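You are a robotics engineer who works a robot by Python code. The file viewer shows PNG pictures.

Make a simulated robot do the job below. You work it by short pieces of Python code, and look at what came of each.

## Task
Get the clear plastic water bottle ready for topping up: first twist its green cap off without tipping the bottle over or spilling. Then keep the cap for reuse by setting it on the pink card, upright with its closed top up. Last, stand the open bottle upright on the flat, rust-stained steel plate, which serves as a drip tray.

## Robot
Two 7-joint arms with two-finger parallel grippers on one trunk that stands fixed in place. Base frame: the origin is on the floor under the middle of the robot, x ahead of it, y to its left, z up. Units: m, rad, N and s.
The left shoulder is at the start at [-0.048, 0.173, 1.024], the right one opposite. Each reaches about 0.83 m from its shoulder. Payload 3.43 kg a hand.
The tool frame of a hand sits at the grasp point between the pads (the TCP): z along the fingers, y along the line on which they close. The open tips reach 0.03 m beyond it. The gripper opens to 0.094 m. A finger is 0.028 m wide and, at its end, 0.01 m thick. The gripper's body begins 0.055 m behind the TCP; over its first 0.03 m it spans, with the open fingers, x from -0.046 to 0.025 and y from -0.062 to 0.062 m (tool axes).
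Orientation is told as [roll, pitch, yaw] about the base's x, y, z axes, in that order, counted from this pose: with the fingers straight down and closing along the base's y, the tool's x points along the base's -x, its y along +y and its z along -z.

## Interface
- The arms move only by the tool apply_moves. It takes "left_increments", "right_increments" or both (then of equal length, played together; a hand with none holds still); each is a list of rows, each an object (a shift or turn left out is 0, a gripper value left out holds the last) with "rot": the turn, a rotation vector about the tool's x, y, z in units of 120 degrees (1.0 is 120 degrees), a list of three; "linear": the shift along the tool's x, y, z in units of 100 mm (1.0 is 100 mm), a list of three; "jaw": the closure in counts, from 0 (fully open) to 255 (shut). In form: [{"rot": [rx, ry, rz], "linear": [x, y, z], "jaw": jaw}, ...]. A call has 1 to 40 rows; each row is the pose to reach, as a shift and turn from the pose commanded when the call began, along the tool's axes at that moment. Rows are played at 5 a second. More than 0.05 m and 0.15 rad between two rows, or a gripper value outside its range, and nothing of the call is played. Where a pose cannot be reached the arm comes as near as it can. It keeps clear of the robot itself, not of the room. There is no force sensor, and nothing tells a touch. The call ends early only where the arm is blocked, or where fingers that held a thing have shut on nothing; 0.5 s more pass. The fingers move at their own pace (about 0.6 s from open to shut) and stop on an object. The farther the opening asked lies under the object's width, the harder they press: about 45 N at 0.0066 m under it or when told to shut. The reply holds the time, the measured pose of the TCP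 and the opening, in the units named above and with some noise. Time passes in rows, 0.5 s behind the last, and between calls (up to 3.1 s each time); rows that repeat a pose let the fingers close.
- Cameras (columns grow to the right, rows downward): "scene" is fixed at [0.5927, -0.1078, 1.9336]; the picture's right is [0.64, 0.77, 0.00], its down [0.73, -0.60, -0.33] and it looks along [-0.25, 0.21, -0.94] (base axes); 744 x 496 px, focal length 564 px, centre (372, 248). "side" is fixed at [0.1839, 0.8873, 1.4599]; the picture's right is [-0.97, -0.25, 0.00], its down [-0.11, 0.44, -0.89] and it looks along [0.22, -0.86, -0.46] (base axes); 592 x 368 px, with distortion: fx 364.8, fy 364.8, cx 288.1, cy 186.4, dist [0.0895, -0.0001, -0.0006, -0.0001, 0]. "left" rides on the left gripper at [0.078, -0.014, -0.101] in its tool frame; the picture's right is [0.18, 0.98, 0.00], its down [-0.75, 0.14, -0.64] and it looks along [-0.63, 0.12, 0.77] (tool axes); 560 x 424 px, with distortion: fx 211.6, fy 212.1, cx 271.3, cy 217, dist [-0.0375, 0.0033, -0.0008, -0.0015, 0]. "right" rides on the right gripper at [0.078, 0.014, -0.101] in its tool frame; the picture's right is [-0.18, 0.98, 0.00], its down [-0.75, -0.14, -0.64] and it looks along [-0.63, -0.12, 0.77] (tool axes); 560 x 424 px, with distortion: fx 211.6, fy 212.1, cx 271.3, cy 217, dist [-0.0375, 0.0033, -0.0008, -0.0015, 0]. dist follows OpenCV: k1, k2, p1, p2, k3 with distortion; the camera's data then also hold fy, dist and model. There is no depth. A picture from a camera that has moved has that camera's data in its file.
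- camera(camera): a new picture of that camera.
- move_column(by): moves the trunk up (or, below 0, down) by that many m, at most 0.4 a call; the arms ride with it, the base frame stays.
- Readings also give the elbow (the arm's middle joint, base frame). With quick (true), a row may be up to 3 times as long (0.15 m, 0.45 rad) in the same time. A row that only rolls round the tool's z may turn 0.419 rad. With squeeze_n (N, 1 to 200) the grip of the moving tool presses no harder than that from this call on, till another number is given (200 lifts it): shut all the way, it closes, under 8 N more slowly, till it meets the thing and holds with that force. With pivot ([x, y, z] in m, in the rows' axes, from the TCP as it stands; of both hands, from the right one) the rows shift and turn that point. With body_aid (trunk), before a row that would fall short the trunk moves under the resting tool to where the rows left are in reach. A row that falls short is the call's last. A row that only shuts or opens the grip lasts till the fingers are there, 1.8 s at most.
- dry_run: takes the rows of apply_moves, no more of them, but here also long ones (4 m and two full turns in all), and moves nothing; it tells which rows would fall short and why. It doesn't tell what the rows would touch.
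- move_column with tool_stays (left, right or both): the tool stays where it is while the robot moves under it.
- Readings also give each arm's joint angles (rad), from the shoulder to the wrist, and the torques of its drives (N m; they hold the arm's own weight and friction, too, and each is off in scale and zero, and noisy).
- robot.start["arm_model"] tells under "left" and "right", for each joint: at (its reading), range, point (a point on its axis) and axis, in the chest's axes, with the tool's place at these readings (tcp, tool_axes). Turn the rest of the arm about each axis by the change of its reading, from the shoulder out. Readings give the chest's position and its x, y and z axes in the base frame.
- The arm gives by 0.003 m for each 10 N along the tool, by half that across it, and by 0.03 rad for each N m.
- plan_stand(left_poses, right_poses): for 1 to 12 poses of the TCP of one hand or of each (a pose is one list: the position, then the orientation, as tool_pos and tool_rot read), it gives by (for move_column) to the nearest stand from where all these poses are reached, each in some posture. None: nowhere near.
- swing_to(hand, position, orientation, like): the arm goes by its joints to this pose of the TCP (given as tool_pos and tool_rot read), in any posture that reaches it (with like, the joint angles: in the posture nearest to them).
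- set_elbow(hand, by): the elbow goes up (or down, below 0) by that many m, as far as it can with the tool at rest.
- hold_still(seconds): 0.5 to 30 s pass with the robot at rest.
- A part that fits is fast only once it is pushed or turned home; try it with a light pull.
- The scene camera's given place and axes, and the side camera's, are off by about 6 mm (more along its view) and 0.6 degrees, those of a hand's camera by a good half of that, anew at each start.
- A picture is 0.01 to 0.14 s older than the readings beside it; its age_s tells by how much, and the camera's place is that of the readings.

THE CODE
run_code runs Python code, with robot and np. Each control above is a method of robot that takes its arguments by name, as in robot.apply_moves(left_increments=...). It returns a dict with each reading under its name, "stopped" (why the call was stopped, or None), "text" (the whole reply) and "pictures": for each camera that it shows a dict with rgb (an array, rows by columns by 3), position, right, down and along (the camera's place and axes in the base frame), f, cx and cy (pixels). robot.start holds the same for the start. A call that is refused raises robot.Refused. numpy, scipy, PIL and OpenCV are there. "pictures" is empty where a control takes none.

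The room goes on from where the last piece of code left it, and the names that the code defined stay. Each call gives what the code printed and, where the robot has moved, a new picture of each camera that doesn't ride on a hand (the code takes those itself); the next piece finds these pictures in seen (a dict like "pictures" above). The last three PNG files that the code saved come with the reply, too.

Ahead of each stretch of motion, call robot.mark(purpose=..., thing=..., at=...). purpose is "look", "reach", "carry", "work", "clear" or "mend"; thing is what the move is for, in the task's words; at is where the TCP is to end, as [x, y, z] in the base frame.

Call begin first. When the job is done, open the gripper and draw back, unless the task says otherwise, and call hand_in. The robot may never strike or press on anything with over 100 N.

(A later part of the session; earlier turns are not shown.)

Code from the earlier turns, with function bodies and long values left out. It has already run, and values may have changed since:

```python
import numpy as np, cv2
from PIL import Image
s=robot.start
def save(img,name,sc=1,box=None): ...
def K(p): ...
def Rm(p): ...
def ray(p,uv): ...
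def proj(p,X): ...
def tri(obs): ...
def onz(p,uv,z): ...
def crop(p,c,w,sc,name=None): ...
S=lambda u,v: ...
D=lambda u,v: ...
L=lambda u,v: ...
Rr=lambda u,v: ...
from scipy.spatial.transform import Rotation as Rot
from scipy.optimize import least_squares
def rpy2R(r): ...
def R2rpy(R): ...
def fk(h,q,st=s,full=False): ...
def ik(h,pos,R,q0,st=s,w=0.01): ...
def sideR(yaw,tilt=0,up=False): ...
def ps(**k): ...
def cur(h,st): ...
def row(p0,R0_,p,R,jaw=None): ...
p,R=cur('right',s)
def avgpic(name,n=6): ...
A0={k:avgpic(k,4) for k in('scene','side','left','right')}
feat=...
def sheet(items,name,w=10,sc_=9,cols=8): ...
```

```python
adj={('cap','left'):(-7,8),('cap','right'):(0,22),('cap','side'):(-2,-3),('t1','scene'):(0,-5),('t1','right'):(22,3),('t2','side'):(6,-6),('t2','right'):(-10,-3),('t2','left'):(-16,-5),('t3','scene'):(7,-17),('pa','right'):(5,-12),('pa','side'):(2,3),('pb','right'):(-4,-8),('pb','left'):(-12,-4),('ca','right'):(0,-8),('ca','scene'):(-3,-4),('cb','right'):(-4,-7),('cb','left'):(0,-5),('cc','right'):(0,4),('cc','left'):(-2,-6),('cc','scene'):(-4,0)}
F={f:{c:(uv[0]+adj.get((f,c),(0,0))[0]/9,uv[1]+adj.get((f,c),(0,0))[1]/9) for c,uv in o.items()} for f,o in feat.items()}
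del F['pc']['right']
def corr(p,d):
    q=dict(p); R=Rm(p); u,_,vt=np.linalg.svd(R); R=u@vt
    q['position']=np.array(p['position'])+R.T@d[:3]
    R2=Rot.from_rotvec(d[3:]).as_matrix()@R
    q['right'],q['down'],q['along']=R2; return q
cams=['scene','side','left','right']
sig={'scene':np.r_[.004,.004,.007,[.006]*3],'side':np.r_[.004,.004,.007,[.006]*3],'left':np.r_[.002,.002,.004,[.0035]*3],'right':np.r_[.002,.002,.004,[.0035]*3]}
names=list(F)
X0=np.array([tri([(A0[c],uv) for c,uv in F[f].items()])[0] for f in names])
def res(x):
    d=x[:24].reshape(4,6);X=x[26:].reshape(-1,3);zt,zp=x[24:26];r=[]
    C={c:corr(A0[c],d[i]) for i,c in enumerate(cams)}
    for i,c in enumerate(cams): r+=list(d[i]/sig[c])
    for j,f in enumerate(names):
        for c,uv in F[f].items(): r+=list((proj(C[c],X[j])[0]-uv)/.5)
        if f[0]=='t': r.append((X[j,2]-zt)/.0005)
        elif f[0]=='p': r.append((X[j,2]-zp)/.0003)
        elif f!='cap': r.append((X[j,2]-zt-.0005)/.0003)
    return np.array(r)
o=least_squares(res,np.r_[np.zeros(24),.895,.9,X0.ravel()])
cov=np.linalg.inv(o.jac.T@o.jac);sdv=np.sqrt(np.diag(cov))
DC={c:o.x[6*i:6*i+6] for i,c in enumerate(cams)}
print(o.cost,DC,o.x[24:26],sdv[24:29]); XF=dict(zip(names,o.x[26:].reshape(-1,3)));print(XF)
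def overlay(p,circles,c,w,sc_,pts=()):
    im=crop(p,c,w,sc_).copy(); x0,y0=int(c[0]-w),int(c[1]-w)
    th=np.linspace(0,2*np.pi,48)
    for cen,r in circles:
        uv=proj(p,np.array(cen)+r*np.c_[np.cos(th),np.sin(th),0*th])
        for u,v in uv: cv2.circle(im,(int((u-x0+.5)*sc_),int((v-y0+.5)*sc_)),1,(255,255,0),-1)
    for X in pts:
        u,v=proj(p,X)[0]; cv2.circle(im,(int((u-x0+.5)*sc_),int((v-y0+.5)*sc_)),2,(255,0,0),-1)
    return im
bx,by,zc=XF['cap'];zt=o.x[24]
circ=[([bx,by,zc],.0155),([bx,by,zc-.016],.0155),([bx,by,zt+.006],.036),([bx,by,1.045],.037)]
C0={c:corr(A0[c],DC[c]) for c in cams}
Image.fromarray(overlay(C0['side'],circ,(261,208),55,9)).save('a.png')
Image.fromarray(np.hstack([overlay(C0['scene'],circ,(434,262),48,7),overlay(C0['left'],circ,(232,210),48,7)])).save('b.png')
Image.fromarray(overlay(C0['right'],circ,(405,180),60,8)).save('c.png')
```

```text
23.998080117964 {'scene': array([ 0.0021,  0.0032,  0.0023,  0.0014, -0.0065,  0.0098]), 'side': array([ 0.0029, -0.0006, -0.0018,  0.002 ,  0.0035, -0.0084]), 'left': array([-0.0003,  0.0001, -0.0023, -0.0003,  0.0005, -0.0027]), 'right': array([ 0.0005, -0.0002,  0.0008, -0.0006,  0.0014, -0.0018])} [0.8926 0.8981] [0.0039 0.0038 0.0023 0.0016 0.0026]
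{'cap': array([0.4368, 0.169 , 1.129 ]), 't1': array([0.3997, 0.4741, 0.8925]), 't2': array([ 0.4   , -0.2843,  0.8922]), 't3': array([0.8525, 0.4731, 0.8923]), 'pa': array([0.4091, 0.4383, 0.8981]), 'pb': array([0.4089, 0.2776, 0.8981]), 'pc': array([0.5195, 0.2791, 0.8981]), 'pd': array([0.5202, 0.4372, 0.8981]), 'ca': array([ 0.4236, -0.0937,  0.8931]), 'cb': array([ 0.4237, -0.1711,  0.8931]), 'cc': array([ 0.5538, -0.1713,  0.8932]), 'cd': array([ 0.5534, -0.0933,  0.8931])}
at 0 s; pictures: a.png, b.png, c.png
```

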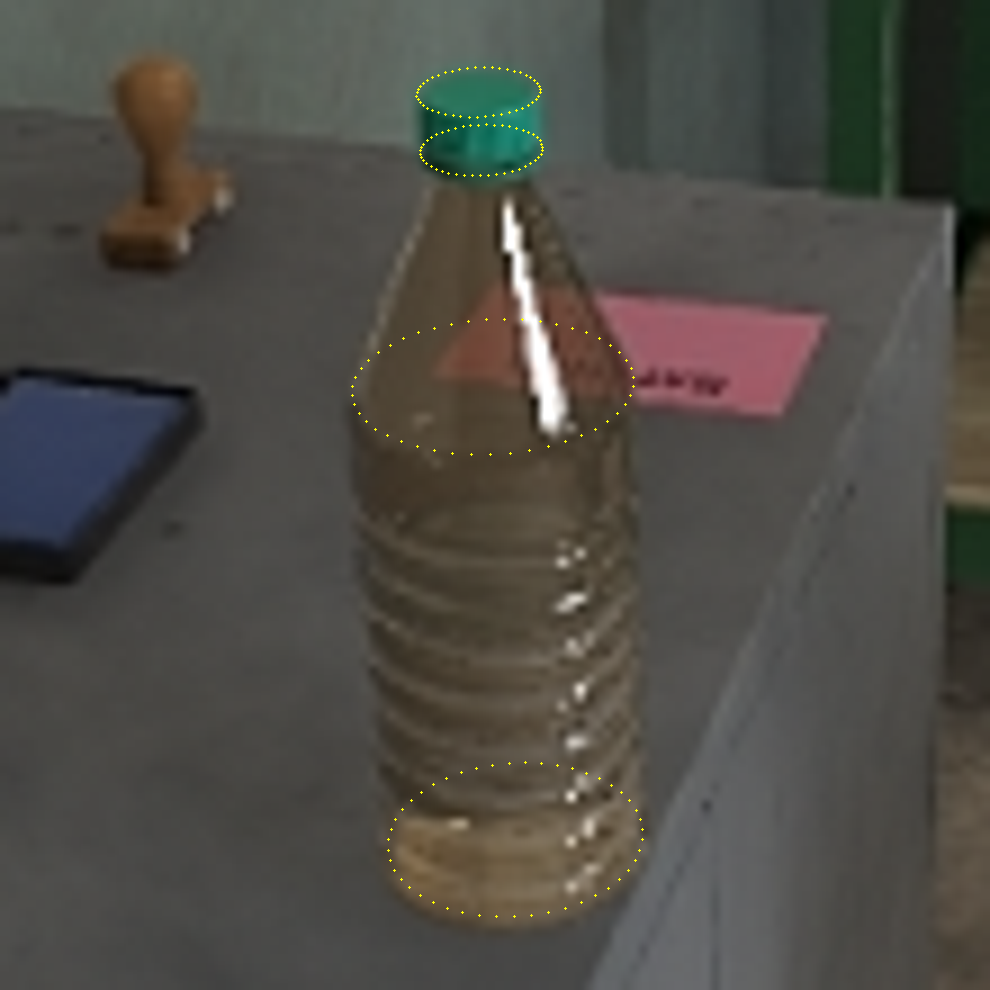

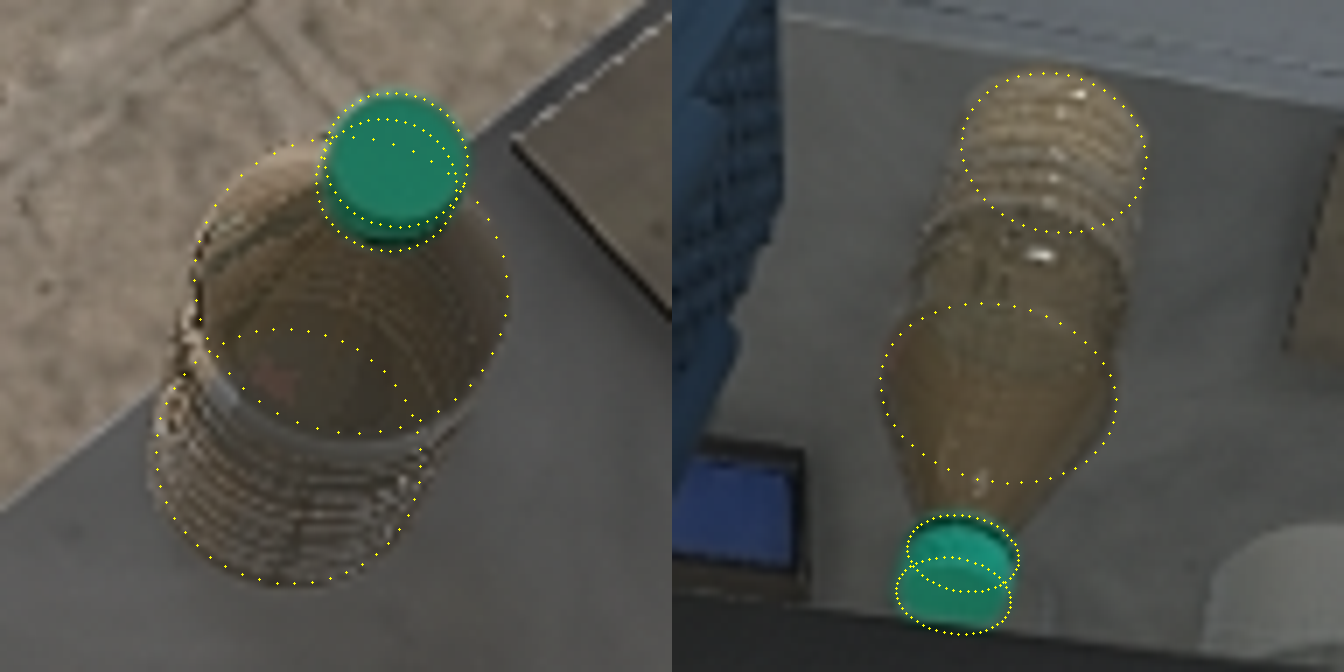

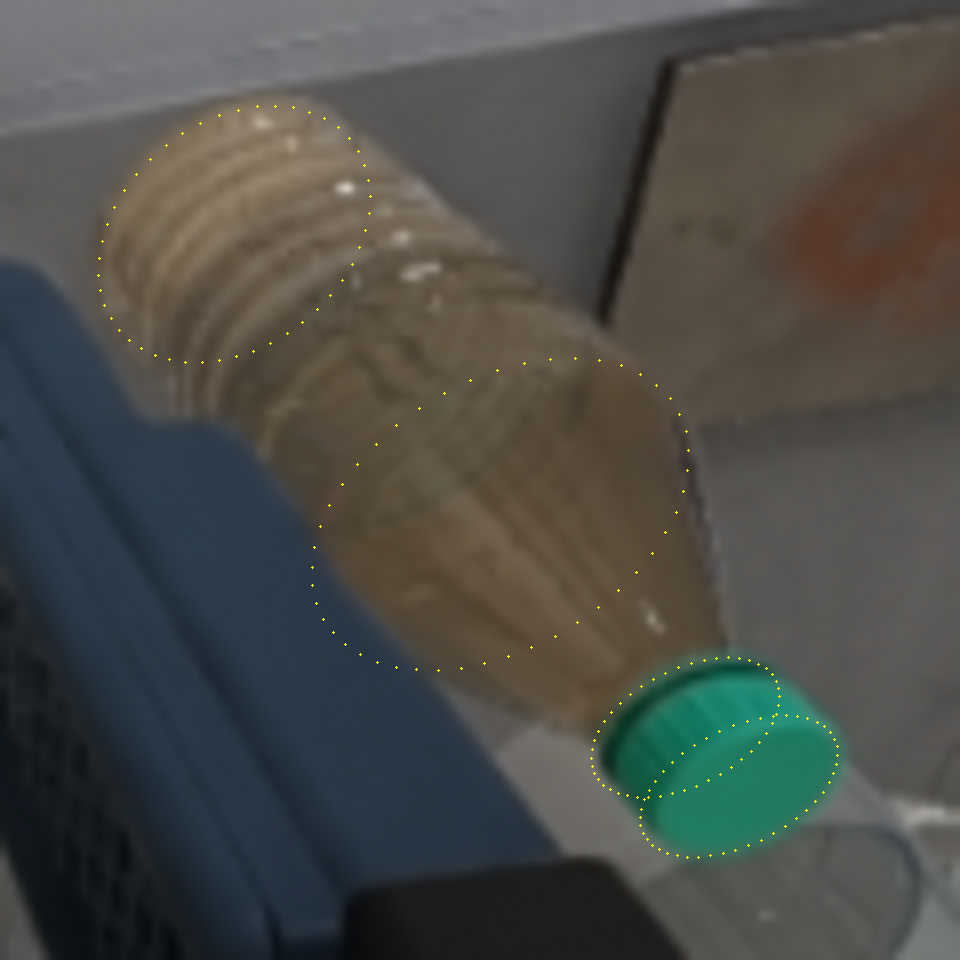

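```python
def ease(t): return 0.5-0.5*np.cos(np.pi*np.clip(t,0,1))
def bez(P,t):
    P=[np.array(p,float) for p in P]
    while len(P)>1: P=[(1-t)*a+t*b for a,b in zip(P[:-1],P[1:])]
    return P[0]
def slerp(Ra,Rb,t): return Ra@Rot.from_rotvec(t*Rot.from_matrix(Ra.T@Rb).as_rotvec()).as_matrix()
CMD={'left':(np.array([.202,.218,1.3003]),rpy2R([0,0,0])),'right':(np.array([.296,-.0307,1.2405]),rpy2R([0,0,0]))}
def mkrows(h,poses,jaws=None):
    p0,Ra=CMD[h]
    return [row(p0,Ra,p,R,None if jaws is None else jaws[i]) for i,(p,R) in enumerate(poses)]
def steps(h,poses):
    q=[CMD[h]]+list(poses)
    return max(np.linalg.norm(a[0]-b[0]) for a,b in zip(q,q[1:])),max(Rot.from_matrix(a[1].T@b[1]).magnitude() for a,b in zip(q,q[1:]))
def simpath(h,poses,q,st=s,every=3):
    q=np.array(q)
    for i,(p,R) in enumerate(poses):
        q,e=ik(h,p,R,q,st)
        if i%every==0 or i==len(poses)-1:
            J=fk(h,q,st,True)[2]; print(i,p.round(3),q.round(2),round(e,3),'elb',J[3].round(2),'wr',J[5].round(2))
    return q
B=np.array([.436,.169,.995]); Rg=sideR(np.radians(-55),0,True); pre=B-0.095*Rg[:,2]
p0,Ra=CMD['left']; N=27
path1=[(bez([p0,p0+[.05,.04,-.08],pre-0.07*Rg[:,2]+[0,0,.02],pre],ease(i/N)),slerp(Ra,Rg,ease(i/N))) for i in range(1,N+1)]
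print(steps('left',path1),Rot.from_matrix(Ra.T@Rg).magnitude())
q=simpath('left',path1,s['left_joint angles'])
W=np.array([.335,.02,1.01]);Rw=sideR(np.radians(-62),0,True)
PL=np.array([.464,.358,1.002]);Rp=sideR(np.radians(-38),0,True)
later=[(B,Rg),(B+[0,0,.02],Rg),(W,Rw),((W+PL)/2+[0,0,.02],slerp(Rw,Rp,.5)),(PL,Rp),(PL-.12*Rp[:,2],Rp)]
simpath('left',later,q,every=1)
print(robot.dry_run(left_increments=mkrows('left',path1+later))['text'])
```

```text
(np.float64(0.025713308448579435), 0.14398894300501244) 2.476384326914242
0 [0.203 0.218 1.299] [ 0.96 -0.44  0.83  1.27 -0.    1.99 -0.17] 0.036 elb [-0.05  0.17  1.35] wr [0.2  0.22 1.5 ]
3 [0.21  0.224 1.287] [ 0.88 -0.35  0.81  1.29  0.    1.99 -0.02] 0.037 elb [-0.04  0.2   1.35] wr [0.22 0.24 1.49]
6 [0.228 0.237 1.255] [ 0.85 -0.24  0.74  1.32  0.09  1.97  0.15] 0.0 elb [-0.02  0.23  1.34] wr [0.25 0.29 1.45]
9 [0.256 0.253 1.202] [ 0.92 -0.13  0.67  1.43  0.27  1.87  0.29] 0.0 elb [-0.    0.26  1.33] wr [0.28 0.36 1.38]
12 [0.29  0.267 1.136] [0.99 0.03 0.6  1.55 0.46 1.72 0.42] 0.0 elb [0.03 0.3  1.31] wr [0.3  0.42 1.27]
15 [0.324 0.274 1.073] [1.03 0.21 0.56 1.66 0.66 1.55 0.51] 0.0 elb [0.05 0.35 1.28] wr [0.3  0.46 1.16]
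18 [0.352 0.27  1.027] [1.05 0.34 0.53 1.78 0.89 1.4  0.55] 0.0 elb [0.06 0.38 1.25] wr [0.29 0.46 1.07]
21 [0.371 0.259 1.004] [1.07 0.41 0.54 1.9  1.11 1.28 0.54] 0.0 elb [0.07 0.39 1.23] wr [0.28 0.44 1.02]
24 [0.38  0.249 0.996] [1.08 0.44 0.56 1.98 1.26 1.22 0.51] 0.0 elb [0.07 0.4  1.23] wr [0.27 0.42 1.  ]
26 [0.382 0.247 0.995] [1.08 0.44 0.56 2.   1.3  1.21 0.51] 0.0 elb [0.07 0.4  1.22] wr [0.26 0.41 0.99]
0 [0.436 0.169 0.995] [0.88 0.54 0.63 1.97 1.44 0.99 0.44] 0.0 elb [0.11 0.39 1.21] wr [0.32 0.34 0.99]
1 [0.436 0.169 1.015] [0.88 0.48 0.64 1.97 1.45 0.99 0.49] 0.0 elb [0.1  0.38 1.22] wr [0.32 0.34 1.01]
2 [0.335 0.02  1.01 ] [0.7  0.43 0.71 2.41 1.85 0.92 0.01] 0.0 elb [0.12 0.35 1.24] wr [0.24 0.2  1.01]
3 [0.4   0.189 1.026] [0.92 0.33 0.55 2.14 1.57 1.1  0.4 ] 0.0 elb [0.08 0.36 1.26] wr [0.27 0.35 1.03]
4 [0.464 0.358 1.002] [1.   0.53 0.43 1.67 1.45 1.15 0.64] 0.0 elb [0.09 0.41 1.2 ] wr [0.3  0.48 1.  ]
5 [0.369 0.432 1.002] [1.21 0.47 0.34 1.7  1.34 1.42 0.66] 0.0 elb [0.05 0.42 1.21] wr [0.21 0.56 1.  ]
every row is in reach
at 0 s; pictures: scene, side
```

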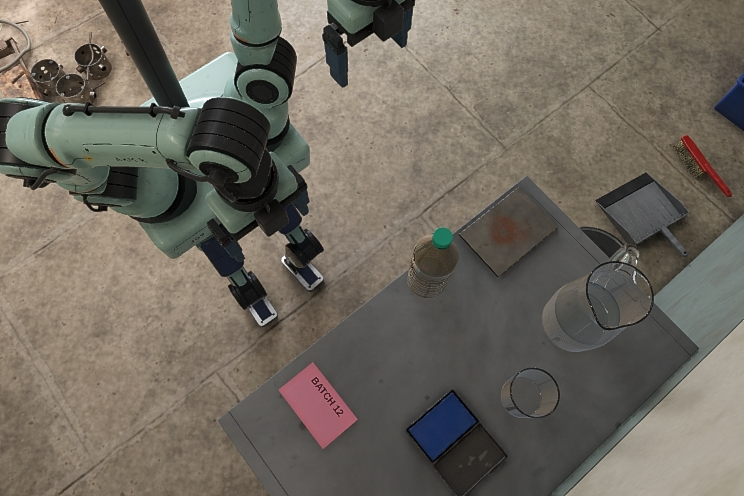

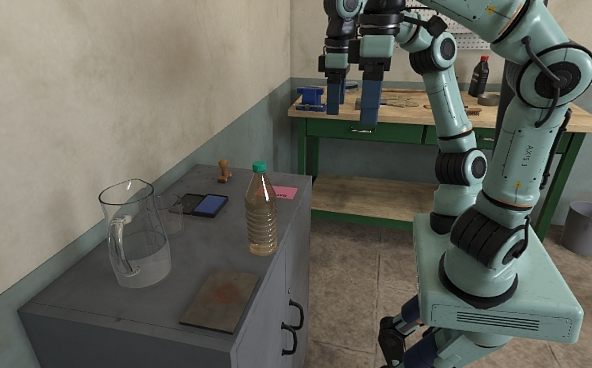

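```python
ST=s
def go(left=None,right=None,lj=None,rj=None,**k):
    global ST
    a={}
    if left is not None: a['left_increments']=mkrows('left',left,lj)
    if right is not None: a['right_increments']=mkrows('right',right,rj)
    ST=robot.apply_moves(**a,**k)
    print(ST['text'],'\nstopped:',ST['stopped'])
    for h,pp in(('left',left),('right',right)):
        if pp is not None: CMD[h]=(np.array(pp[-1][0]),pp[-1][1])
        p,R=cur(h,ST); print(h,'err',p-CMD[h][0],Rot.from_matrix(R@CMD[h][1].T).as_rotvec())
    return ST
robot.mark(purpose='reach',thing='clear plastic water bottle',at=pre.tolist())
go(left=path1)
A1={k:avgpic(k,4) for k in cams}; ST1=ST
circ=[([.436,.169,zc],.0155),([.436,.169,zt+.006],.0375),([.436,.169,.995],.0375),([.436,.169,1.04],.0375)]
def full(p,circles,pts=(),sc_=2):
    im=np.array(Image.fromarray(p['rgb']).resize((p['rgb'].shape[1]*sc_,p['rgb'].shape[0]*sc_),Image.BICUBIC))
    th=np.linspace(0,2*np.pi,72)
    for cen,r in circles:
        for u,v in proj(p,np.array(cen)+r*np.c_[np.cos(th),np.sin(th),0*th]): cv2.circle(im,(int((u+.5)*sc_),int((v+.5)*sc_)),1,(255,255,0),-1)
    for X in pts:
        u,v=proj(p,X)[0]
        if abs(u)<5000 and abs(v)<5000: cv2.circle(im,(int((u+.5)*sc_),int((v+.5)*sc_)),2,(255,0,0),-1)
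    return im
def tips(h,st,op=None):
    p,R=cur(h,st); op=op or st[h+'_opening']
    return [p+R@[a*.014,b*op/2,.03] for a in(-1,1) for b in(-1,1)]
Image.fromarray(full(corr(A1['left'],DC['left']),circ,tips('left',ST)+list(XF.values()))).save('a.png')
```

```text
time: 6.0
left_tool_pos: [0.3821, 0.2459, 0.9946]
left_tool_rot: [0.422, 1.568, 2.604]
left_opening: 0.0941
left_joint angles: [1.11, 0.454, 0.604, 2.0, 1.286, 1.189, 0.511]
left_joint torques: [-2.28, -12.18, 3.94, -3.75, 0.61, 0.95, -0.05]
left_elbow: [0.0717, 0.402, 1.2227]
right_tool_pos: [0.295, -0.0306, 1.2406]
right_tool_rot: [0.0, -0.001, 0.0]
right_opening: 0.0939
right_joint angles: [-0.817, 0.281, -0.038, 1.122, -0.342, 1.881, 0.675]
right_joint torques: [-3.12, -8.56, 3.07, -4.63, 0.11, -0.03, -0.03]
right_elbow: [0.0779, -0.1926, 1.3252]
left joints allow a turn about the tool's z of: [5.411, -2.443]
trunk travel left (down, up): [-0.299, 0.037]
chest position: [-0.078, 0.0001, 1.0273]
chest axes: [[0.9922, 0.0, -0.1246], [0.0, 1.0, 0.0], [0.1246, 0.0, 0.9922]] 
stopped: None
left err [ 0.0006 -0.0009 -0.0004] [0.0014 0.0024 0.0003]
right err [-0.001   0.0001  0.0001] [ 0.    -0.001  0.   ]
at 6 s; pictures: scene, side, a.png
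```

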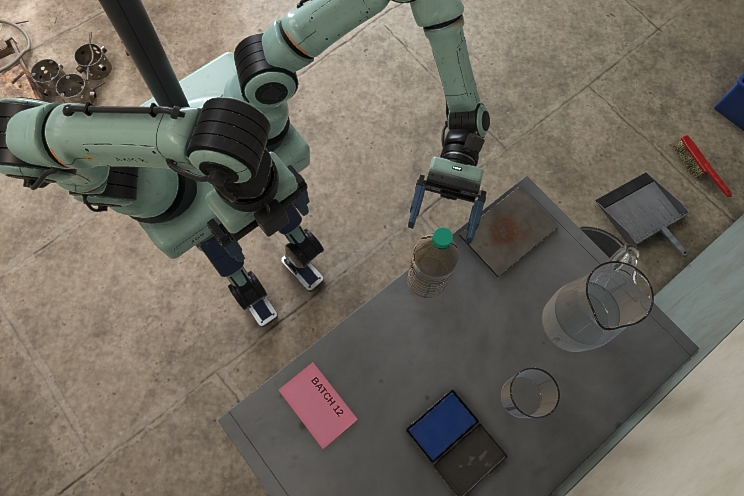

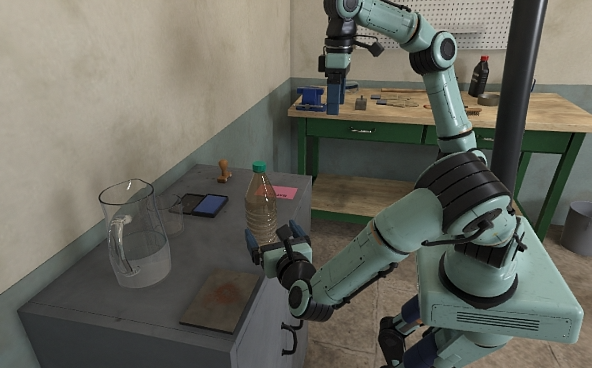

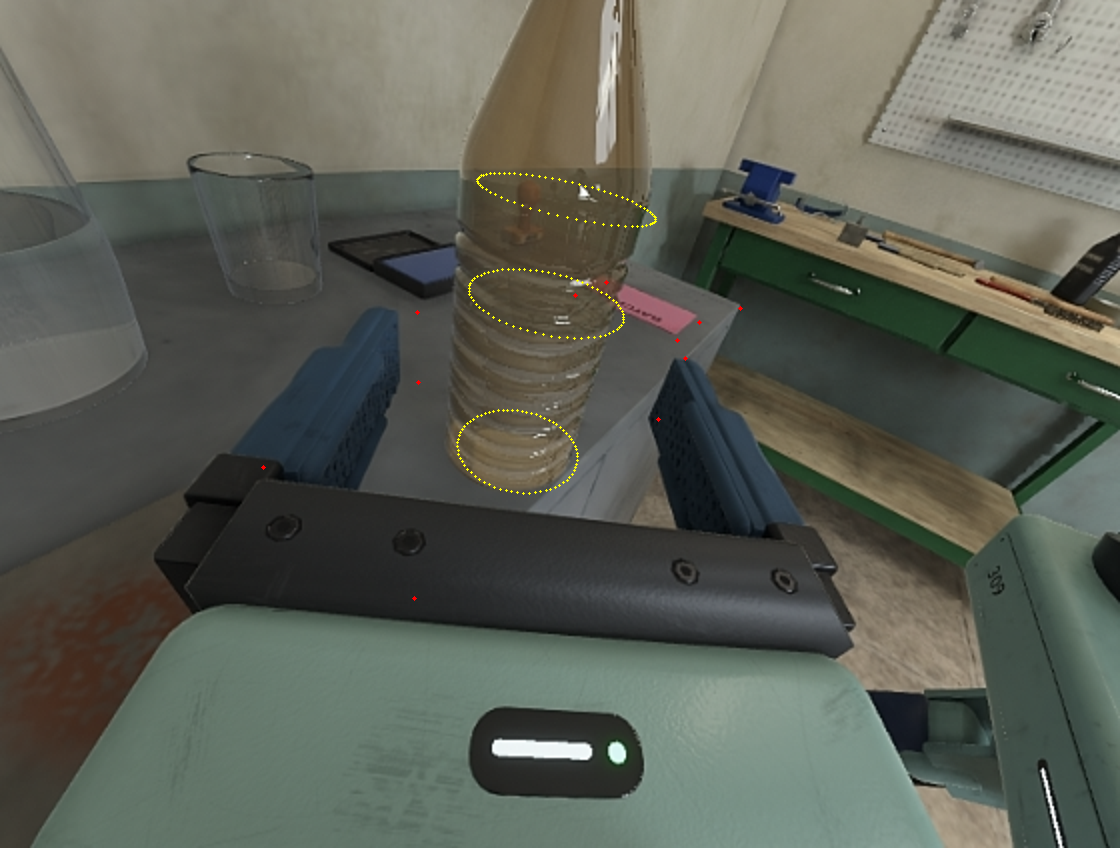

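```python
C1={c:corr(A1[c],DC[c]) for c in cams}
Image.fromarray(overlay(C1['scene'],circ,(445,235),65,8,tips('left',ST))).save('a.png')
Image.fromarray(np.hstack([overlay(C1['side'],[],(272,235),40,9,tips('left',ST)),overlay(C1['side'],[],(335,95),40,9,tips('right',ST))])).save('b.png')
def br(im,g=1.8): return np.clip(im*g,0,255).astype(np.uint8)
Image.fromarray(br(np.vstack([np.hstack([overlay(C1['left'],[],(195,180),40,8,tips('left',ST)),overlay(C1['left'],[],(340,200),40,8,tips('left',ST))]),np.hstack([overlay(C1['right'],[],(195,200),40,8,tips('right',ST)),overlay(C1['right'],[],(340,180),40,8,tips('right',ST))])]))).save('c.png')
```

```text
at 6 s; pictures: a.png, b.png, c.png
```

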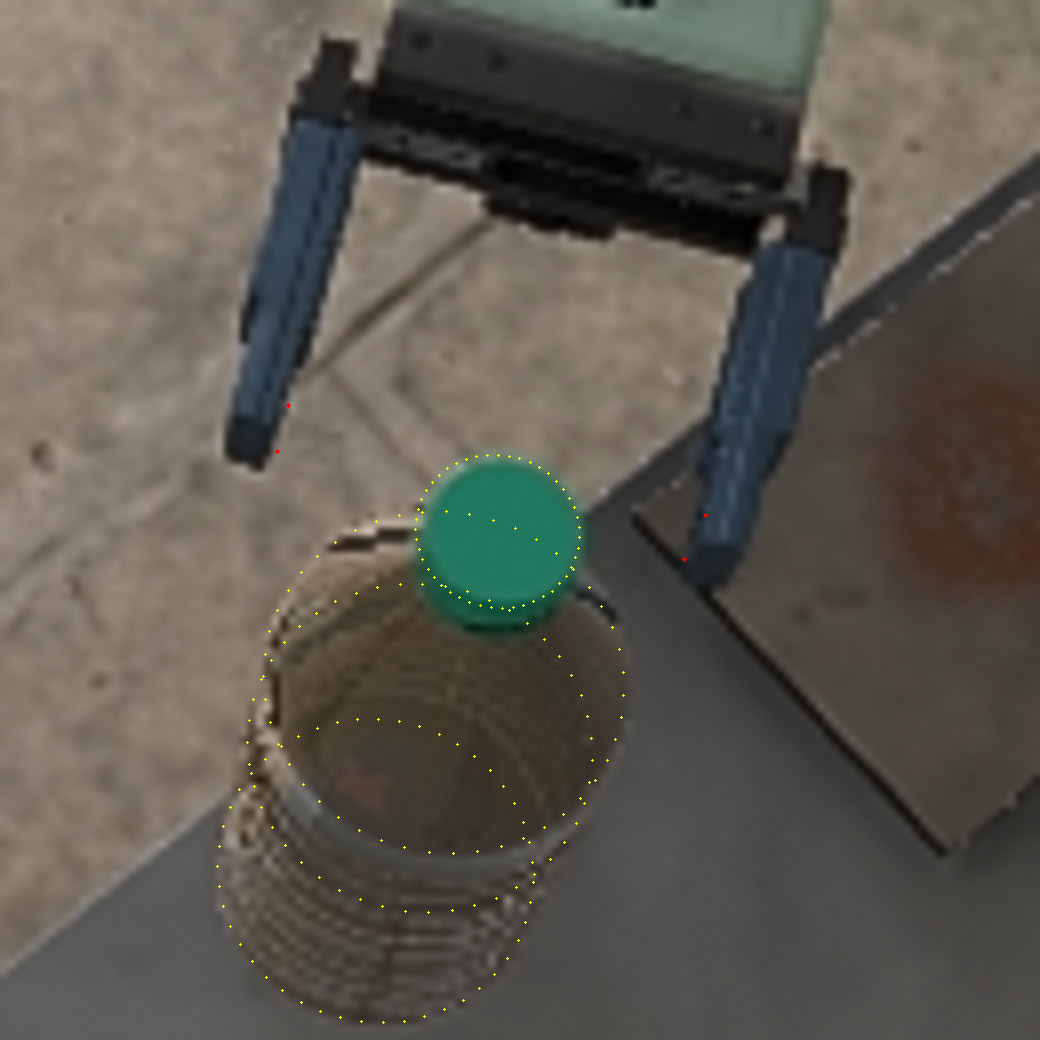

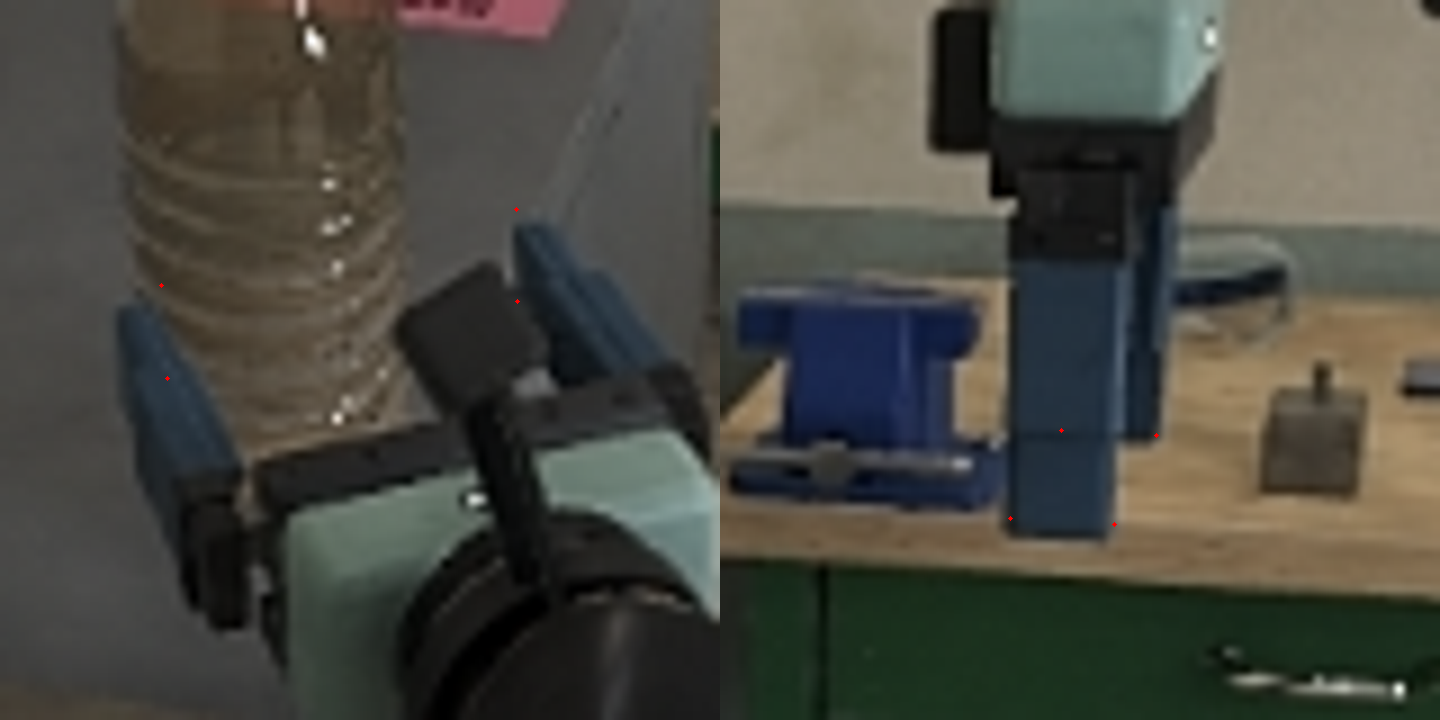

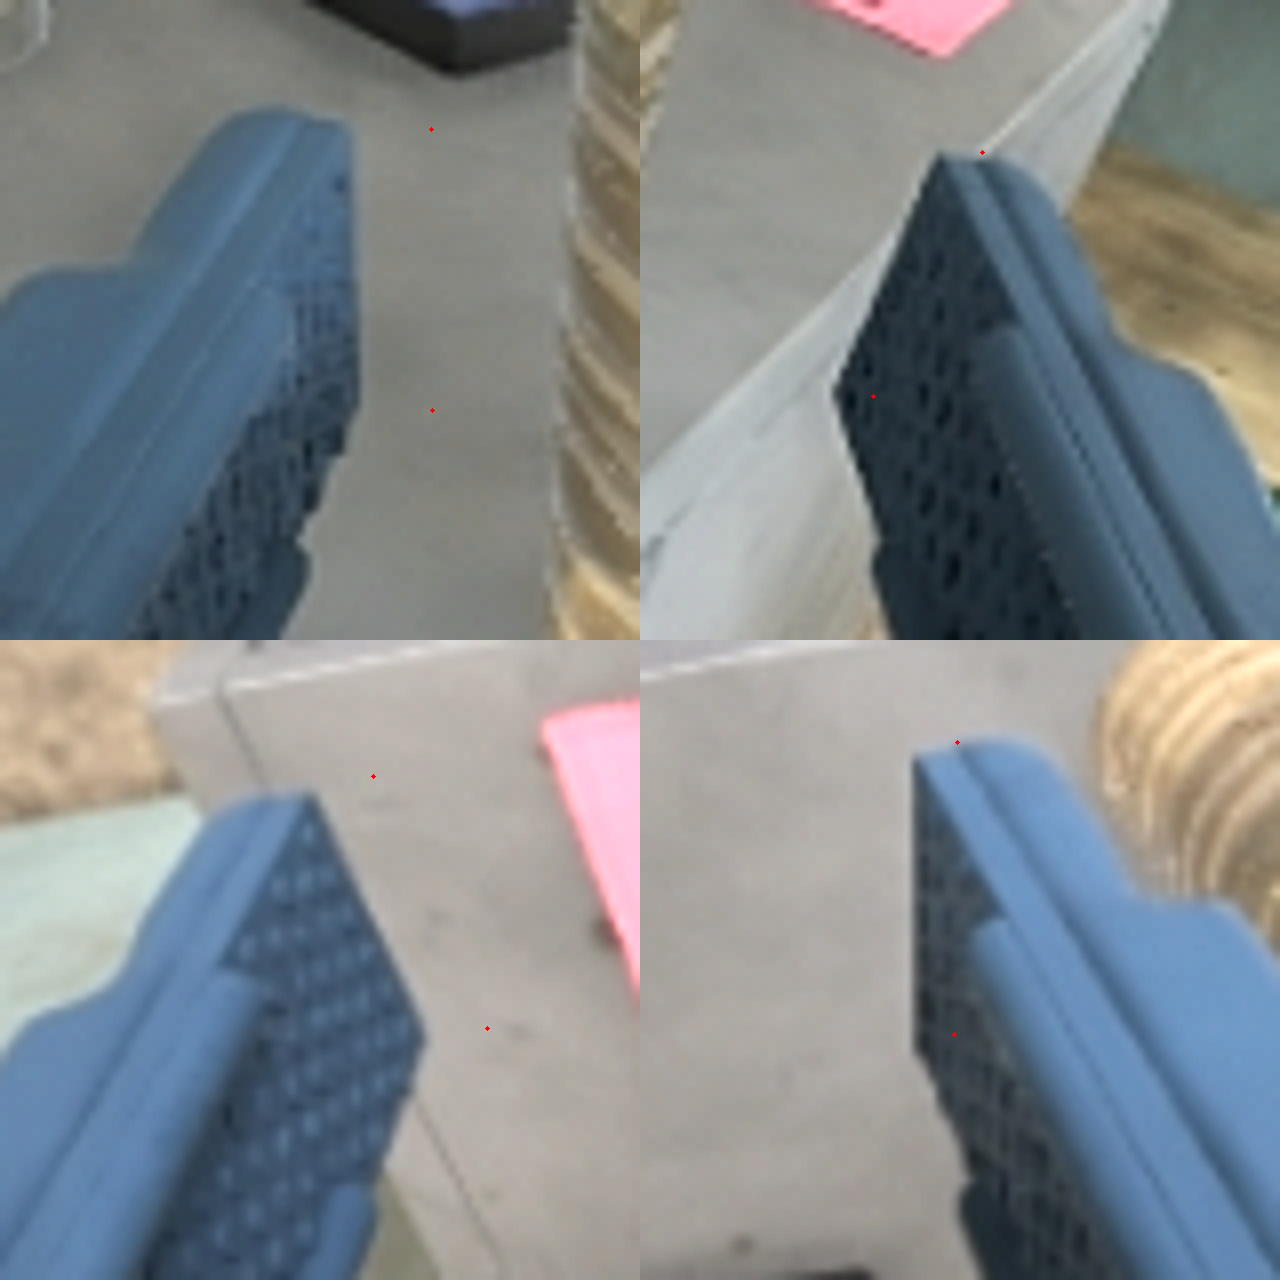

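```python
def cp(c,w,sc_,x,y): return (int(c[0]-w)+(x+.5)/sc_-.5,int(c[1]-w)+(y+.5)/sc_-.5)
AS={0:A0,1:A1}; STS={0:s,1:ST1}
POSE={(0,'left'):'l0',(0,'right'):'r0',(1,'left'):'l1',(1,'right'):'r0'}
OBS=[(0,c,f,uv,.5) for f,o_ in F.items() for c,uv in o_.items()]
# tip corners: (hand,sx,sy)
OBS+=[(1,'left',('left',1,-1),cp((195,180),40,8,353,122),.4),(1,'left',('left',-1,-1),cp((195,180),40,8,360,402),.5),
(1,'left',('left',1,1),cp((340,200),40,8,300,152),.4),(1,'left',('left',-1,1),cp((340,200),40,8,193,392),.5),
(1,'right',('right',1,-1),cp((195,200),40,8,313,150),.4),(1,'right',('right',-1,-1),cp((195,200),40,8,428,400),.5),
(1,'right',('right',1,1),cp((340,180),40,8,272,115),.4),(1,'right',('right',-1,1),cp((340,180),40,8,273,405),.5),
(1,'scene',('left',1,1),cp((445,235),65,8,274,424),.6),(1,'scene',('left',-1,1),cp((445,235),65,8,263,470),.6),
(1,'scene',('left',1,-1),cp((445,235),65,8,698,540),.8),
(1,'side',('left',1,1),cp((272,235),40,9,514,224),.6),(1,'side',('left',1,-1),cp((272,235),40,9,152,300),.6),
(1,'side',('right',1,-1),cp((335,95),40,9,437,441),.6),(1,'side',('right',1,1),cp((335,95),40,9,395,531),.6),
(1,'left','ca',cp((340,200),40,8,302,59),.5)]
sheet([('cb',A1['left'],(348,158)),('t2',A1['left'],(369,152)),('pb',A1['left'],(207,299))],'a.png',w=12,sc_=12,cols=3)
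OBS+=[(1,'left','cb',(348.3,157.8),.8),(1,'left','t2',(369,152),1.)]
def solveBA(extra=None,verbose=True):
    global DC,XF,DP,ZT,ZP,GAP
    names=sorted({f for _,_,f,_,_ in OBS if isinstance(f,str)}); pn=sorted(set(POSE.values()))
    X0=np.array([XF[f] if f in XF else tri([(AS[t][c],uv) for t,c,g,uv,_ in OBS if g==f])[0] for f in names])
    n0=27+6*len(pn)
    def unpack(x):
        global DC,XF,DP,ZT,ZP,GAP
        DC={c:x[6*i:6*i+6] for i,c in enumerate(cams)};ZT,ZP,GAP=x[24:27]
        DP=dict(zip(pn,x[27:n0].reshape(-1,6)));XF=dict(zip(names,x[n0:].reshape(-1,3)))
    def res(x):
        unpack(x);r=[];cache={}
        for t,c,f,uv,sg in OBS:
            if (t,c) not in cache: cache[t,c]=CAM(t,c)
            X=XF[f] if isinstance(f,str) else TIP(t,*f)
            r+=list((proj(cache[t,c],X)[0]-uv)/sg)
        for c in cams: r+=list(DC[c]/sig[c])
        for k in pn: r+=list(DP[k]/np.r_[[.0015]*3,[.003]*3])
        r.append(GAP/.002)
        for f in names:
            if f in('t1','t2','t3'): r.append((XF[f][2]-ZT)/.0005)
            elif f in('pa','pb','pc','pd'): r.append((XF[f][2]-ZP)/.0003)
            elif f in('ca','cb','cc','cd'): r.append((XF[f][2]-ZT-.0005)/.0003)
        if extra: r+=list(extra())
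        return np.array(r)
    o=least_squares(res,np.r_[np.zeros(24),.893,.898,0,np.zeros(6*len(pn)),X0.ravel()],x_scale=.003)
    unpack(o.x); sdv=np.sqrt(np.diag(np.linalg.inv(o.jac.T@o.jac)))
    if verbose:
        print('cost',o.cost,len(o.fun)-len(o.x),'ZT,ZP,GAP',o.x[24:27],sdv[24:27]);print(DC);print(DP);print(XF)
        print([(OBS[i][:3],o.fun[2*i:2*i+2]) for i in range(len(OBS)) if np.abs(o.fun[2*i:2*i+2]).max()>2.2])
    return o
def TOOL(t,h):
    p,R=cur(h,STS[t]); d=DP[POSE[t,h]]; return p+d[:3],Rot.from_rotvec(d[3:]).as_matrix()@R
def TIP(t,h,sx,sy):
    p,R=TOOL(t,h); return p+R@[sx*.014,sy*(STS[t][h+'_opening']+GAP)/2,.03]
def CAM(t,c):
    q=corr(AS[t][c],DC[c])
    if c in('left','right'):
        p,_=cur(c,STS[t]); d=DP[POSE[t,c]]; dR=Rot.from_rotvec(d[3:]).as_matrix()
        q['position']=p+d[:3]+dR@(q['position']-p)
        for k in('right','down','along'): q[k]=dR@q[k]
    return q
sig['left']=sig['right']=np.r_[.003,.003,.005,[.005]*3]
o=solveBA()
b=XF['cap']
circ=[([b[0],b[1],ZT+.006],.0375),([b[0],b[1],.995],.0375),([b[0],b[1],1.035],.0375)]
Image.fromarray(overlay(CAM(1,'left'),circ,(270,150),110,5,[TIP(1,'left',a,c) for a in(1,-1) for c in (1,-1)])).save('b.png')
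p,R=TOOL(1,'left');print('cap in left tool',R.T@(b-p))
for t in (0,1):
  for h in('left','right'):
    p,R=cur(h,STS[t]);print(t,h,R.T@(AS[t][h]['position']-p),R.T@AS[t][h]['along'])
```

```text
cost 32.15516059882132 85 ZT,ZP,GAP [0.8987 0.9041 0.0025] [0.0018 0.0017 0.0006]
{'scene': array([ 0.0036,  0.0008,  0.0077, -0.0015, -0.0079,  0.0093]), 'side': array([ 0.0028, -0.0022, -0.0006,  0.0015,  0.003 , -0.0085]), 'left': array([ 0.0049, -0.0001, -0.002 ,  0.0028,  0.0003, -0.0018]), 'right': array([ 0.0047, -0.0012, -0.0006,  0.0008, -0.0013, -0.0018])}
{'l0': array([ 0.0002, -0.0011,  0.0006, -0.0001, -0.0002, -0.0018]), 'l1': array([-0.    ,  0.0008, -0.0011,  0.0007,  0.0004, -0.0003]), 'r0': array([-0.0001,  0.0001,  0.0006,  0.0005, -0.0008, -0.0015])}
{'ca': array([ 0.4216, -0.0873,  0.8993]), 'cap': array([0.4349, 0.1728, 1.1323]), 'cb': array([ 0.4216, -0.1638,  0.8992]), 'cc': array([ 0.5505, -0.1642,  0.8993]), 'cd': array([ 0.5501, -0.0869,  0.8993]), 'pa': array([0.4075, 0.4402, 0.9042]), 'pb': array([0.4073, 0.2807, 0.9041]), 'pc': array([0.5169, 0.2822, 0.9041]), 'pd': array([0.5176, 0.4391, 0.9041]), 't1': array([0.3982, 0.4757, 0.8986]), 't2': array([ 0.398 , -0.2758,  0.8983]), 't3': array([0.8471, 0.4743, 0.8984])}
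[]
cap in left tool [ 0.1391 -0.0007  0.0904]
0 left [ 0.0773 -0.0156 -0.0999] [-0.6296  0.1182  0.7679]
0 right [ 0.0764  0.0139 -0.1008] [-0.6304 -0.1189  0.7671]
1 left [ 0.0777 -0.0161 -0.1014] [-0.6306  0.1167  0.7674]
1 right [ 0.0763  0.0139 -0.1008] [-0.6304 -0.1188  0.7671]
at 6 s; pictures: a.png, b.png
```

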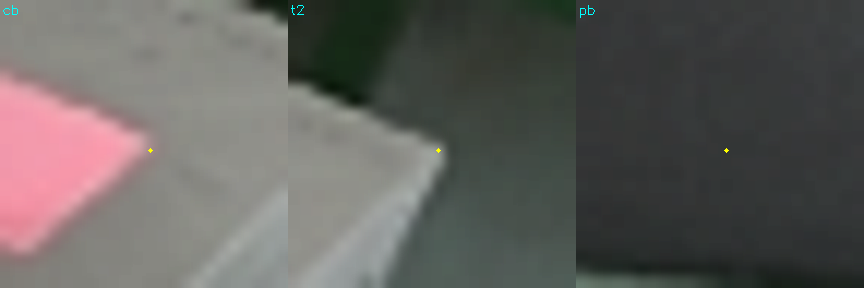

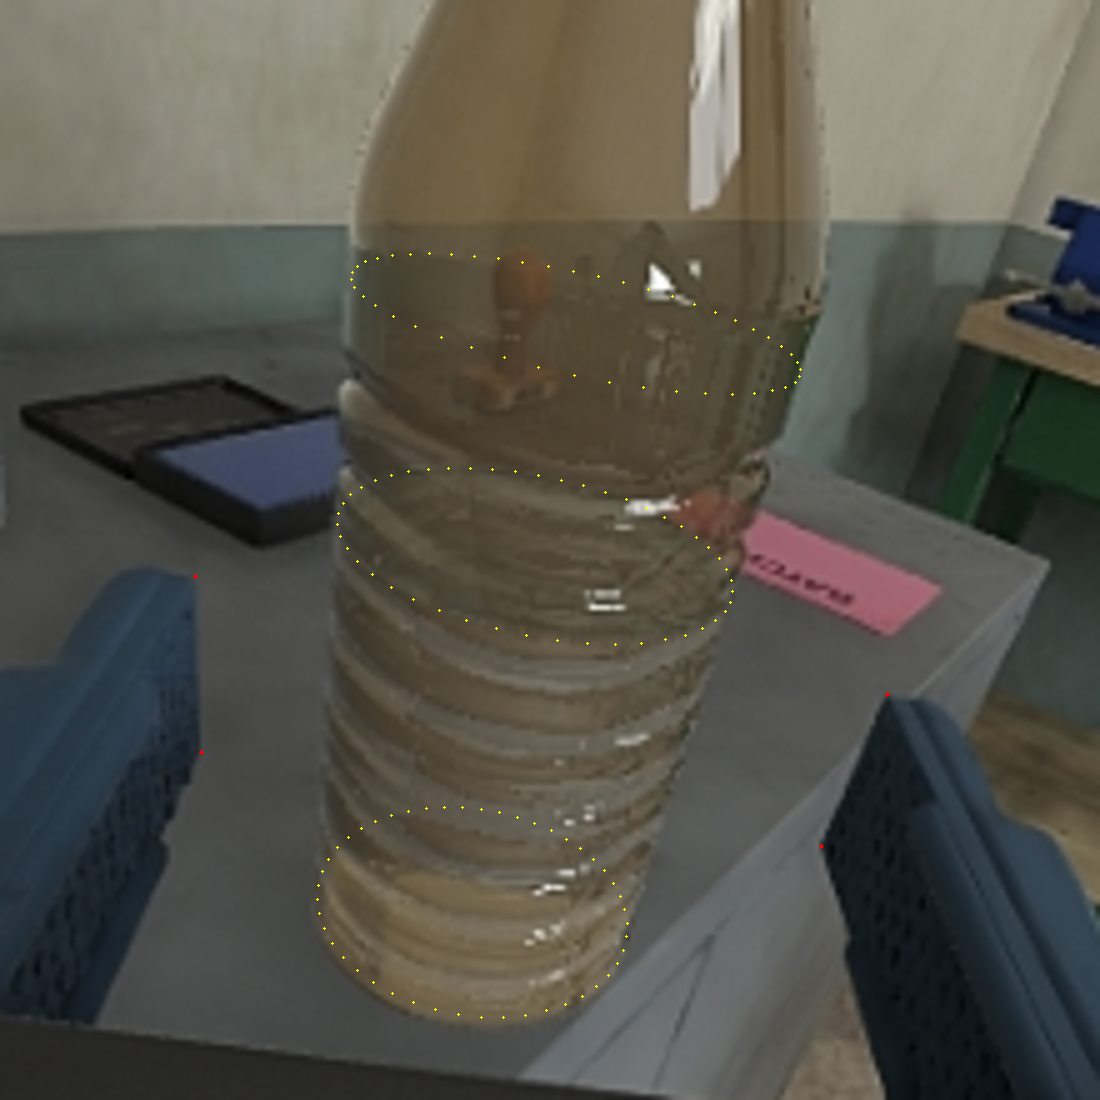

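```python
p0,_=CMD['left']; G=p0+Rg@[0.005,-0.0007,0.0915]
N=8
path=[(p0+(G-p0)*ease(i/N),Rg) for i in range(1,N+1)]+[(G,Rg)]
robot.mark(purpose='reach',thing='clear plastic water bottle',at=G.tolist())
go(left=path,lj=[0]*N+[255],squeeze_n=28)
AS[2]={k:avgpic(k,3) for k in cams}; STS[2]=ST; POSE[2,'left']='l2';POSE[2,'right']='r0';DP['l2']=DP['l1']
circ=[(b,.0155),([b[0],b[1],ZT+.006],.0375),([b[0],b[1],1.04],.0375)]
Image.fromarray(full(CAM(2,'left'),circ[1:])).save('a.png')
Image.fromarray(np.hstack([overlay(CAM(2,'scene'),circ,(434,250),55,6),overlay(CAM(2,'side'),circ,(261,208),55,6)])).save('b.png')
Image.fromarray(overlay(CAM(2,'right'),circ,(405,180),60,8)).save('c.png')
```

```text
time: 8.8
left_tool_pos: [0.436, 0.1723, 1.0016]
left_tool_rot: [-1.116, 1.568, 1.068]
left_opening: 0.0767
left_joint angles: [0.916, 0.527, 0.667, 1.97, 1.429, 0.974, 0.463]
left_joint torques: [-2.81, -12.19, 4.32, -3.73, 0.34, 0.98, 0.07]
left_elbow: [0.1076, 0.3906, 1.2078]
right_tool_pos: [0.295, -0.0306, 1.2406]
right_tool_rot: [0.0, -0.001, 0.0]
right_opening: 0.0939
right_joint angles: [-0.817, 0.281, -0.038, 1.122, -0.342, 1.881, 0.675]
right_joint torques: [-2.93, -8.82, 3.15, -4.54, 0.12, -0.07, -0.04]
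right_elbow: [0.0779, -0.1926, 1.3252]
left joints allow a turn about the tool's z of: [3.491, -2.443]
trunk travel left (down, up): [-0.299, 0.037]
chest position: [-0.078, 0.0001, 1.0273]
chest axes: [[0.9922, 0.0, -0.1246], [0.0, 1.0, 0.0], [0.1246, 0.0, 0.9922]] 
stopped: None
left err [0.0014 0.     0.0016] [ 0.0024 -0.0014  0.0023]
right err [-0.001   0.0001  0.0001] [ 0.    -0.001  0.   ]
at 9 s; pictures: scene, side, a.png, b.png, c.png
```

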